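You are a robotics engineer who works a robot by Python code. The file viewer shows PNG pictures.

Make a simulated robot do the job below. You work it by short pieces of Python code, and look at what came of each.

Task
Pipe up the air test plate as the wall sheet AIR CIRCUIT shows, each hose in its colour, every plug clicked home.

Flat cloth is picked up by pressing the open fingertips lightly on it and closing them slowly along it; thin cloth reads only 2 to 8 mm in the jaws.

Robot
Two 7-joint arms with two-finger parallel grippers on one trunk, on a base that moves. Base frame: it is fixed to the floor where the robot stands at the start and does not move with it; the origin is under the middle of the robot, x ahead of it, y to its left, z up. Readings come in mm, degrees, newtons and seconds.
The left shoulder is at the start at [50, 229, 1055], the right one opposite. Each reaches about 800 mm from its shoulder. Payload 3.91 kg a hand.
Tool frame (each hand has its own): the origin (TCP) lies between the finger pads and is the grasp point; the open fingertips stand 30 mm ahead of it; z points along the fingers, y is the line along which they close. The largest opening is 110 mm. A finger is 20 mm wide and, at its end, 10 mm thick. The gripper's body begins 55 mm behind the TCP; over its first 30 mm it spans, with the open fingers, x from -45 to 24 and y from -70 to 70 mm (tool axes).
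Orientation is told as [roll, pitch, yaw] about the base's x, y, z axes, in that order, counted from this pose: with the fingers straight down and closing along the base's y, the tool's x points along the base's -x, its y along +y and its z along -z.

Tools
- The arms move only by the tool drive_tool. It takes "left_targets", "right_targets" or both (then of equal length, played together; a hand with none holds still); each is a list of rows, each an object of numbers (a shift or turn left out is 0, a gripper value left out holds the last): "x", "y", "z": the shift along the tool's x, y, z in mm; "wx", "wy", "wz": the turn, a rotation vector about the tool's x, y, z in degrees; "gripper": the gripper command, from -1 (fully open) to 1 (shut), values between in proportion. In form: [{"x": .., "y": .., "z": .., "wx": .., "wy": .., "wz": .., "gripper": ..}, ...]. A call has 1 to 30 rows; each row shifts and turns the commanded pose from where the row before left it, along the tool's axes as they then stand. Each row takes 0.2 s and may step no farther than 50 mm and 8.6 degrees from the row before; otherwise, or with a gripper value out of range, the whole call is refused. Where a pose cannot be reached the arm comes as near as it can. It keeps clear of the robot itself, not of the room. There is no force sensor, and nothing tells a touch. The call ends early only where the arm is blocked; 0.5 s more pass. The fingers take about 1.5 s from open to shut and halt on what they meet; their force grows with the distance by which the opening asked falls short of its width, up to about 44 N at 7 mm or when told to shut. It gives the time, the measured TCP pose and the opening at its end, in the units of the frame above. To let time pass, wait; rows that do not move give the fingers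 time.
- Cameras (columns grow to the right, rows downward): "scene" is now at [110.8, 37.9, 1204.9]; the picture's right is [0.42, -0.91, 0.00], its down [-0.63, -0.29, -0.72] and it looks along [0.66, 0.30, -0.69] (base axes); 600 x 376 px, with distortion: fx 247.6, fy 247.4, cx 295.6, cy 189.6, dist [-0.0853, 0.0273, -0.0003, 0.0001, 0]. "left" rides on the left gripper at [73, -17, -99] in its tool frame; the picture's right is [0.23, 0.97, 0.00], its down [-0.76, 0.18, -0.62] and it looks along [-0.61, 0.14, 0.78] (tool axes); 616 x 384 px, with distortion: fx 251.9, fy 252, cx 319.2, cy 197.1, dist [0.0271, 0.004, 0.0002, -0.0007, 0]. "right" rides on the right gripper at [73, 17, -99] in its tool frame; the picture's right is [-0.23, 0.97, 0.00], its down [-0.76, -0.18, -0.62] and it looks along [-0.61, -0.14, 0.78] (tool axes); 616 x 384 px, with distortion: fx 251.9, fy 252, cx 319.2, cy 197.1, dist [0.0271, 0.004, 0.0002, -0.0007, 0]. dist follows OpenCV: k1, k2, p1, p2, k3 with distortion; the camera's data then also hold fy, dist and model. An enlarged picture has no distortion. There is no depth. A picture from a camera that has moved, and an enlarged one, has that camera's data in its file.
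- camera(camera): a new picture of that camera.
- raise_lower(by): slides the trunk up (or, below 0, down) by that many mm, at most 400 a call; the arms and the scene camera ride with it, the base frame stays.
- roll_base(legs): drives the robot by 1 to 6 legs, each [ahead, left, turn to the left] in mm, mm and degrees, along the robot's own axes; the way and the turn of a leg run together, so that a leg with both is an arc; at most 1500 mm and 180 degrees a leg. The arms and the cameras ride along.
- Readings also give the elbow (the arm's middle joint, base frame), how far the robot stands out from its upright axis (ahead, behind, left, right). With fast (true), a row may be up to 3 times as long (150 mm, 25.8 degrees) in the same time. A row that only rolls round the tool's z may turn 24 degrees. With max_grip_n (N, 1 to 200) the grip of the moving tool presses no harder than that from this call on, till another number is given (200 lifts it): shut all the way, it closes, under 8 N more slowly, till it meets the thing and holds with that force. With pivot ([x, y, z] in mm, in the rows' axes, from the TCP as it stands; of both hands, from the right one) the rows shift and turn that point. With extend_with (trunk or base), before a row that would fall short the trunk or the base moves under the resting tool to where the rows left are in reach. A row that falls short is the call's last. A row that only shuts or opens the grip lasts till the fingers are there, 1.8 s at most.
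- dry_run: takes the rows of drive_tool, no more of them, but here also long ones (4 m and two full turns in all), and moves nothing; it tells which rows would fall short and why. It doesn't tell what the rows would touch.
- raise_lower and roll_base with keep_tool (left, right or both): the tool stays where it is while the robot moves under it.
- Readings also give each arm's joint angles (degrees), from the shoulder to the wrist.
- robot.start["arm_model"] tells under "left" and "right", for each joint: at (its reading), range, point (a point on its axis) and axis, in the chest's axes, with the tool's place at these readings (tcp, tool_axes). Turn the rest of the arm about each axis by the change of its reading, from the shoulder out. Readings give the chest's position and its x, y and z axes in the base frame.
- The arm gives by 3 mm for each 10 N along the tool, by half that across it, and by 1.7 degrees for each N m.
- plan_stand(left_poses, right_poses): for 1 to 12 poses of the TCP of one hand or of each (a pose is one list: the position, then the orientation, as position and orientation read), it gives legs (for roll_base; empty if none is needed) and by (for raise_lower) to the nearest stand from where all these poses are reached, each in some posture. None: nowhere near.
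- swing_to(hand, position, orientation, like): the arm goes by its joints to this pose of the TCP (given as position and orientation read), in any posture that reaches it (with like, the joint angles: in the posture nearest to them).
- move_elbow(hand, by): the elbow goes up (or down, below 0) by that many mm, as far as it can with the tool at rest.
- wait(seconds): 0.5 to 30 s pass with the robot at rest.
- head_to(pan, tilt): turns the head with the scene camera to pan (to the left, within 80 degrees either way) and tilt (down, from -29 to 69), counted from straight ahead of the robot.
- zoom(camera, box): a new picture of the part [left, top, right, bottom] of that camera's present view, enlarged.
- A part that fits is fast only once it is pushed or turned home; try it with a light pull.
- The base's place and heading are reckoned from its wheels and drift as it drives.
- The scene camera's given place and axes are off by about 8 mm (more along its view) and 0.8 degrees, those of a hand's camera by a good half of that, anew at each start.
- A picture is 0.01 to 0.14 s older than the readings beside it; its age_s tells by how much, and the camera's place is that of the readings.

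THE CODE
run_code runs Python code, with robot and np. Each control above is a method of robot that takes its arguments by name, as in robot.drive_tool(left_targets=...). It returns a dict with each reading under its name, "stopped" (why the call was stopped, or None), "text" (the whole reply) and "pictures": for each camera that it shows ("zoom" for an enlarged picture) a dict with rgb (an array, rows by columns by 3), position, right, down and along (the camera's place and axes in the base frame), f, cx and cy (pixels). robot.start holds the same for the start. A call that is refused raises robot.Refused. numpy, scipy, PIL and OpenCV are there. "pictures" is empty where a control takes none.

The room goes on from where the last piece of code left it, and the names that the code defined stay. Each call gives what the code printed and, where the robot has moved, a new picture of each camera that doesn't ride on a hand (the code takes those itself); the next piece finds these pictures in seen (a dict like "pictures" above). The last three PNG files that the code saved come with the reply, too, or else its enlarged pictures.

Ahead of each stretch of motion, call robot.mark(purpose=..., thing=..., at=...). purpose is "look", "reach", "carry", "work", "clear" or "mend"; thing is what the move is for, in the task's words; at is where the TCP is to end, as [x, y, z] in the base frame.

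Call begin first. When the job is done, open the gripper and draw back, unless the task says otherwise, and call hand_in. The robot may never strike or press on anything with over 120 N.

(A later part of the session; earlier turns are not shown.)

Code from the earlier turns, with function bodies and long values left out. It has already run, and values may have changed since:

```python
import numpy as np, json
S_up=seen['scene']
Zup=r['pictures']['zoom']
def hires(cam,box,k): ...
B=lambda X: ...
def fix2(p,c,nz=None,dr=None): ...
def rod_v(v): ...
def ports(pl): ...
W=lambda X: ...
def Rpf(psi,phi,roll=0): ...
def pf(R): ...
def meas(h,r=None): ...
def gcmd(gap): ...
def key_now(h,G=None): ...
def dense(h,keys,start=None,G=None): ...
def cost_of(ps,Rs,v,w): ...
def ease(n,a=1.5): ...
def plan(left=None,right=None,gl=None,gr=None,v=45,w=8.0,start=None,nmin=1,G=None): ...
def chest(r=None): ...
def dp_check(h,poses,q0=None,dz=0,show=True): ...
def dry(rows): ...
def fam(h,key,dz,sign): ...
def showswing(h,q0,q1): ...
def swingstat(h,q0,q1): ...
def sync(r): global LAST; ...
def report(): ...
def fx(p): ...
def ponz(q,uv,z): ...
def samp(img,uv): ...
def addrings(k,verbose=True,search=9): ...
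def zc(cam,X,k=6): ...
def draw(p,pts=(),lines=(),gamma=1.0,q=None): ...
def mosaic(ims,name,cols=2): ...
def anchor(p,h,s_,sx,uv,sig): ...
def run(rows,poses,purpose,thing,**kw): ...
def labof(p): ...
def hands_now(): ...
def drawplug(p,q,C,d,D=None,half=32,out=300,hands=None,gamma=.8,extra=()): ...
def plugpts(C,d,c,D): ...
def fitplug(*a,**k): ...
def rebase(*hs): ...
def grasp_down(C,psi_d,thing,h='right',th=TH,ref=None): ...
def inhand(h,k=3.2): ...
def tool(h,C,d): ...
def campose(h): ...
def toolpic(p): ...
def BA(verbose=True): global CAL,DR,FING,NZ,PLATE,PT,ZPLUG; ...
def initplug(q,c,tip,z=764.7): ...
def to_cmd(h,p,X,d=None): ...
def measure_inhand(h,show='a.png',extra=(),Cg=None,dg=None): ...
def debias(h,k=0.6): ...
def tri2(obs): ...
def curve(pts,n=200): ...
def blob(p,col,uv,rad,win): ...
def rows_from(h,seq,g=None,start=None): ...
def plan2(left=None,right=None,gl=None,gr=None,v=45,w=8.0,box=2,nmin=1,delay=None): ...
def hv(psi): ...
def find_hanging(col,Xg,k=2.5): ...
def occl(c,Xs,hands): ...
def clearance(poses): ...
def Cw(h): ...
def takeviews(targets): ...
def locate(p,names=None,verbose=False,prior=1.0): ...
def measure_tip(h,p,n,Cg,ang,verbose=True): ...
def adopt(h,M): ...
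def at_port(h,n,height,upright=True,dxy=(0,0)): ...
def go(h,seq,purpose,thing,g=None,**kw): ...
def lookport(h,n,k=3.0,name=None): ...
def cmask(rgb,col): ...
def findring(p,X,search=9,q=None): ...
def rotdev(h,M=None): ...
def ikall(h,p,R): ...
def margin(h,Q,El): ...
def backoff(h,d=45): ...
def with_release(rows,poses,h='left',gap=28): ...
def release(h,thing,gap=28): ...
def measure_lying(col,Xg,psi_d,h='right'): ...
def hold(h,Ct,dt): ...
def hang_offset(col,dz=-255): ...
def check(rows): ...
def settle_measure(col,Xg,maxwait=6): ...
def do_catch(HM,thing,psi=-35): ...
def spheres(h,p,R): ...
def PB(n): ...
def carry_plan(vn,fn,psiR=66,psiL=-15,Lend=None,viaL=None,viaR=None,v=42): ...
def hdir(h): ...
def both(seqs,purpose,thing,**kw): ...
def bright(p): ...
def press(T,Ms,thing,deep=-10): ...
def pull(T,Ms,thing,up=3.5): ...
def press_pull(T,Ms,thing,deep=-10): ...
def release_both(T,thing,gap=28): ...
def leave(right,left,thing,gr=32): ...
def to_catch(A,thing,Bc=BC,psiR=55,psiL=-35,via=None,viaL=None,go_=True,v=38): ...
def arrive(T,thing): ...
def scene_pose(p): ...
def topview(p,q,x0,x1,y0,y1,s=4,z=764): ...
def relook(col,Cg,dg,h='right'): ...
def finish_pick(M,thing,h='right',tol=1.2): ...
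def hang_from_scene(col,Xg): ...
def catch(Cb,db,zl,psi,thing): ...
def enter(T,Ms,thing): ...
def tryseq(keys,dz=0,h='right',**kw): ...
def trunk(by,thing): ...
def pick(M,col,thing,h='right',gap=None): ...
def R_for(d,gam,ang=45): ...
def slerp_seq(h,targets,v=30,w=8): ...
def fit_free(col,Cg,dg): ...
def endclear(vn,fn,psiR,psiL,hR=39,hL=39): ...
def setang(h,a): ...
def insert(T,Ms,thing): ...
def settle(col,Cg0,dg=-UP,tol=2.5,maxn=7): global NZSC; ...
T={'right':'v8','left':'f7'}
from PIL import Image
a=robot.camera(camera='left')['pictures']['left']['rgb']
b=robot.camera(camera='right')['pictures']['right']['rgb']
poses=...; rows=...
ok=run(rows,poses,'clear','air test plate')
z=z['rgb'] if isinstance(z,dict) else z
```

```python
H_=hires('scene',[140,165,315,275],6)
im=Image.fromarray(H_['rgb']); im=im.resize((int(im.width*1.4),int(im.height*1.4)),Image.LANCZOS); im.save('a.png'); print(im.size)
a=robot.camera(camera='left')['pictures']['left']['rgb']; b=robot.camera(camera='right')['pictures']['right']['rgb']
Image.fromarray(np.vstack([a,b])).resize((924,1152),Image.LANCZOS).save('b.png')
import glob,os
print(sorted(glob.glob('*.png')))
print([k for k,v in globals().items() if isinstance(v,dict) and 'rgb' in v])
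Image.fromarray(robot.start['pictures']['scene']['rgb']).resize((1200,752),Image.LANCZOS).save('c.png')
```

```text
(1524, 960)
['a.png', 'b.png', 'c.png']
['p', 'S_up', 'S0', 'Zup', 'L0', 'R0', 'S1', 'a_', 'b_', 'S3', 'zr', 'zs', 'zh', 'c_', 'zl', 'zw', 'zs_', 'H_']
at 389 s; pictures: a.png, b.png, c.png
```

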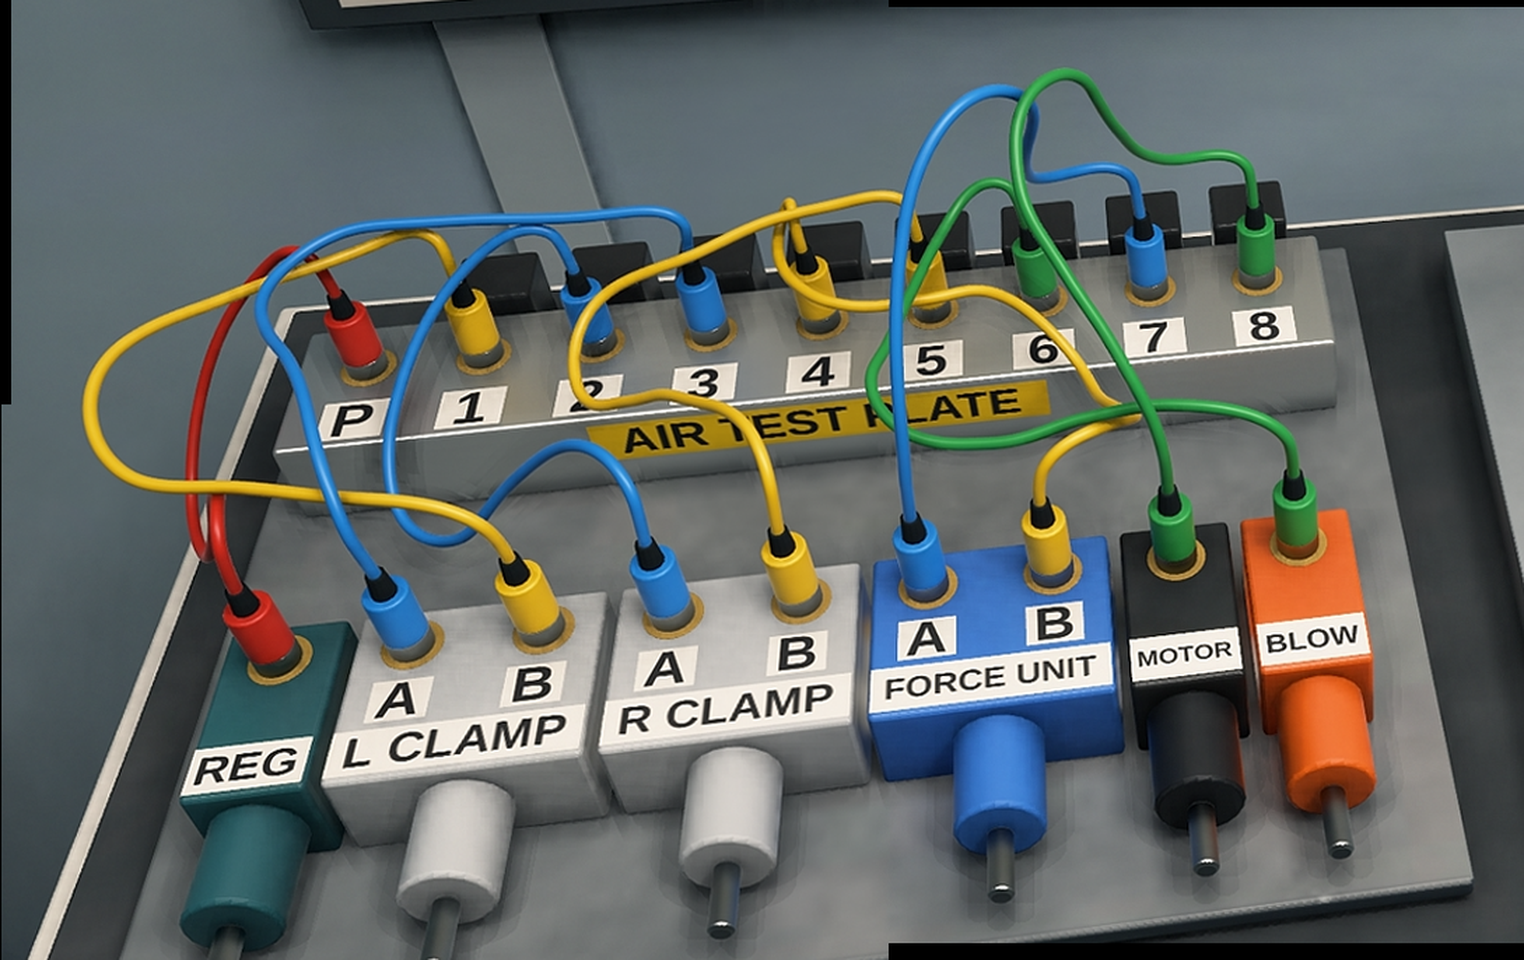

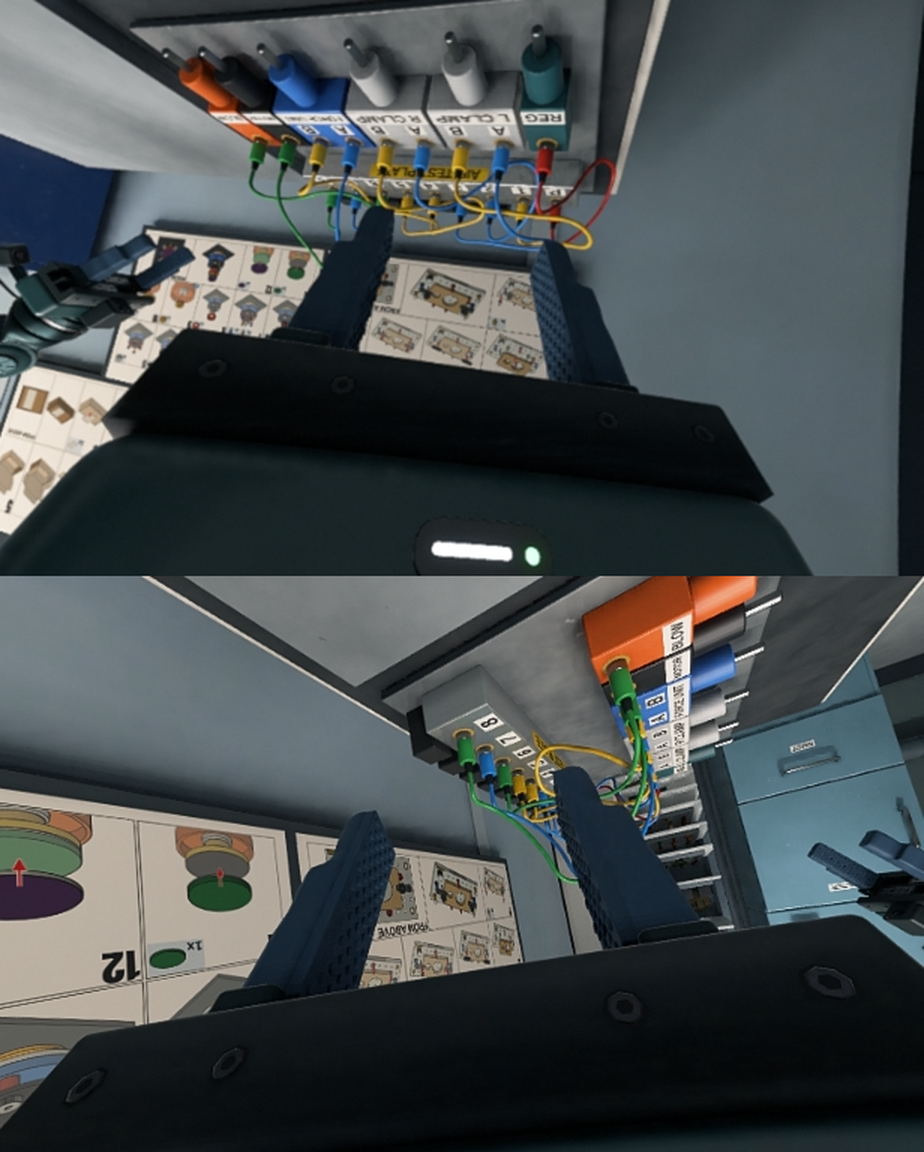

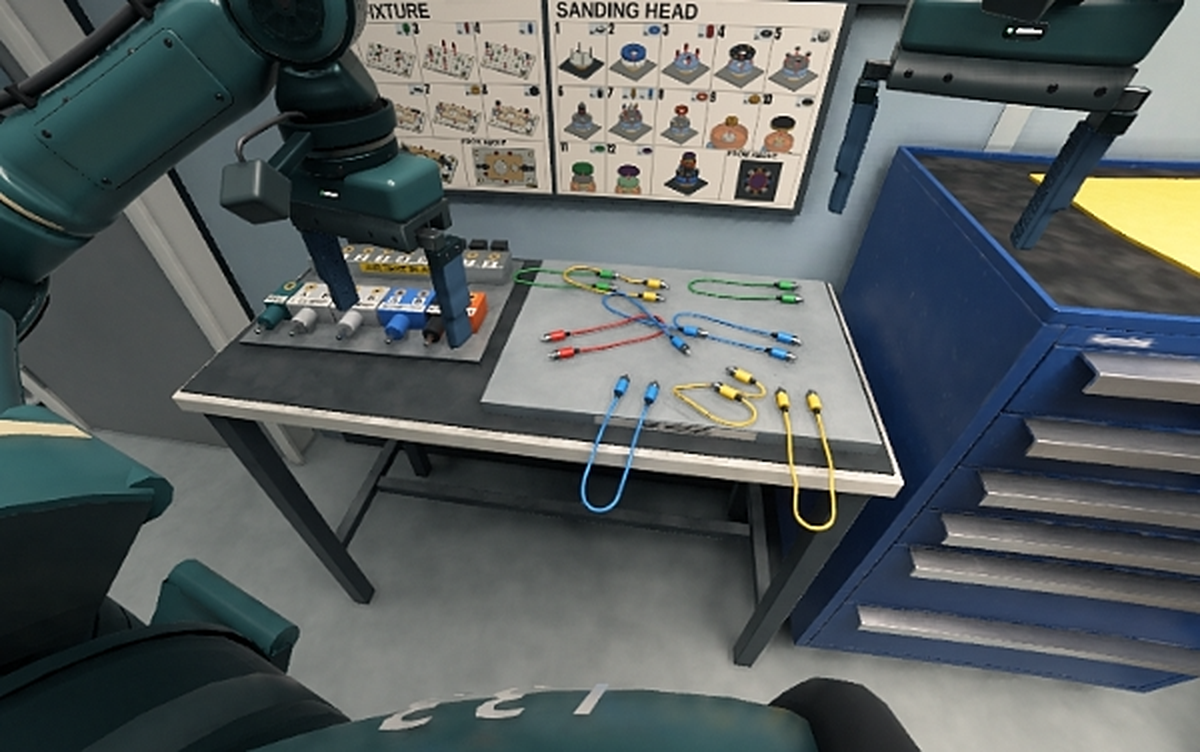

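```python
print(Zup['rgb'].shape, S_up['rgb'].shape)
Image.fromarray(Zup['rgb']).save('a.png')
Image.fromarray(S_up['rgb']).resize((1200,752),Image.LANCZOS).save('b.png')
```

```text
(377, 600, 3) (376, 600, 3)
at 389 s; pictures: a.png, b.png
```

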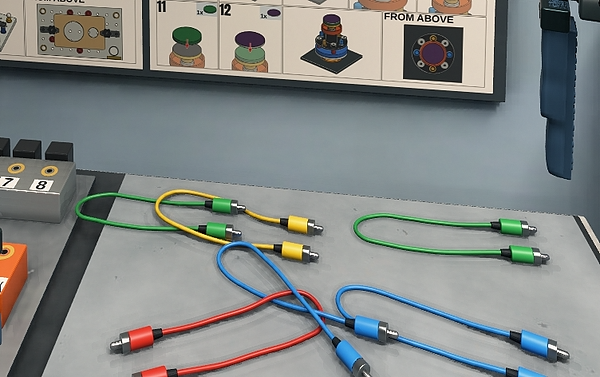

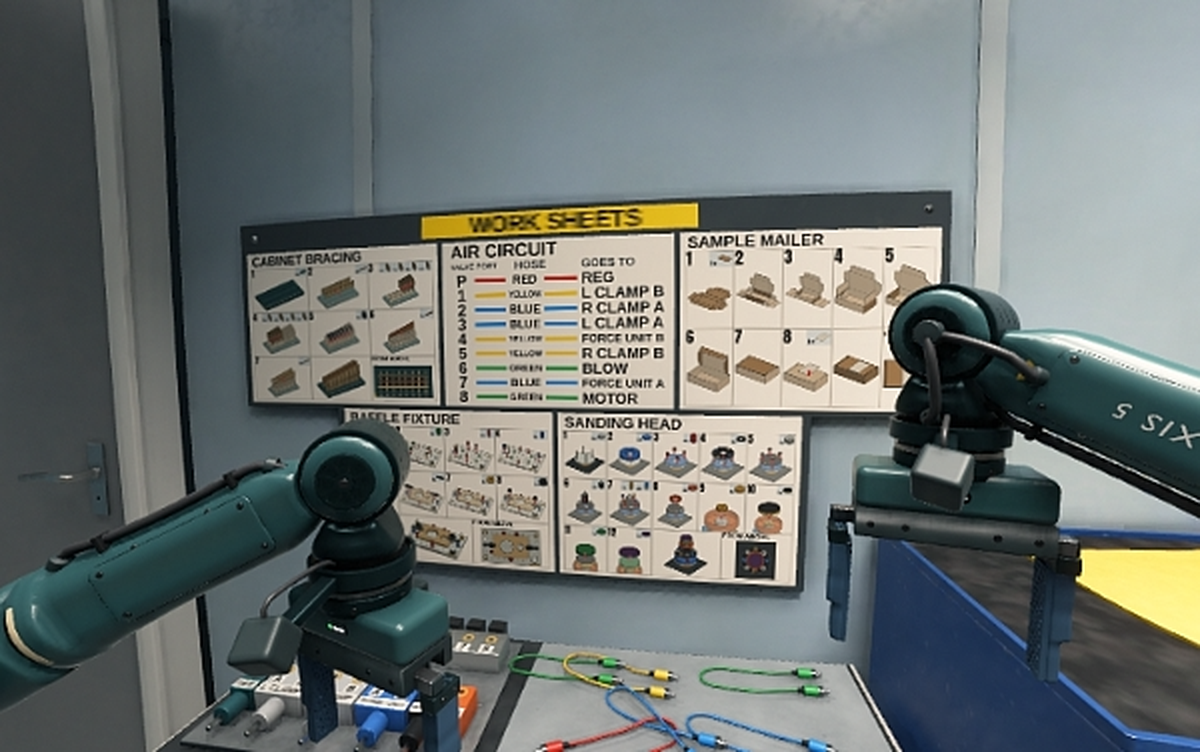

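Request:
hand_in()

```text
Handed in.
```

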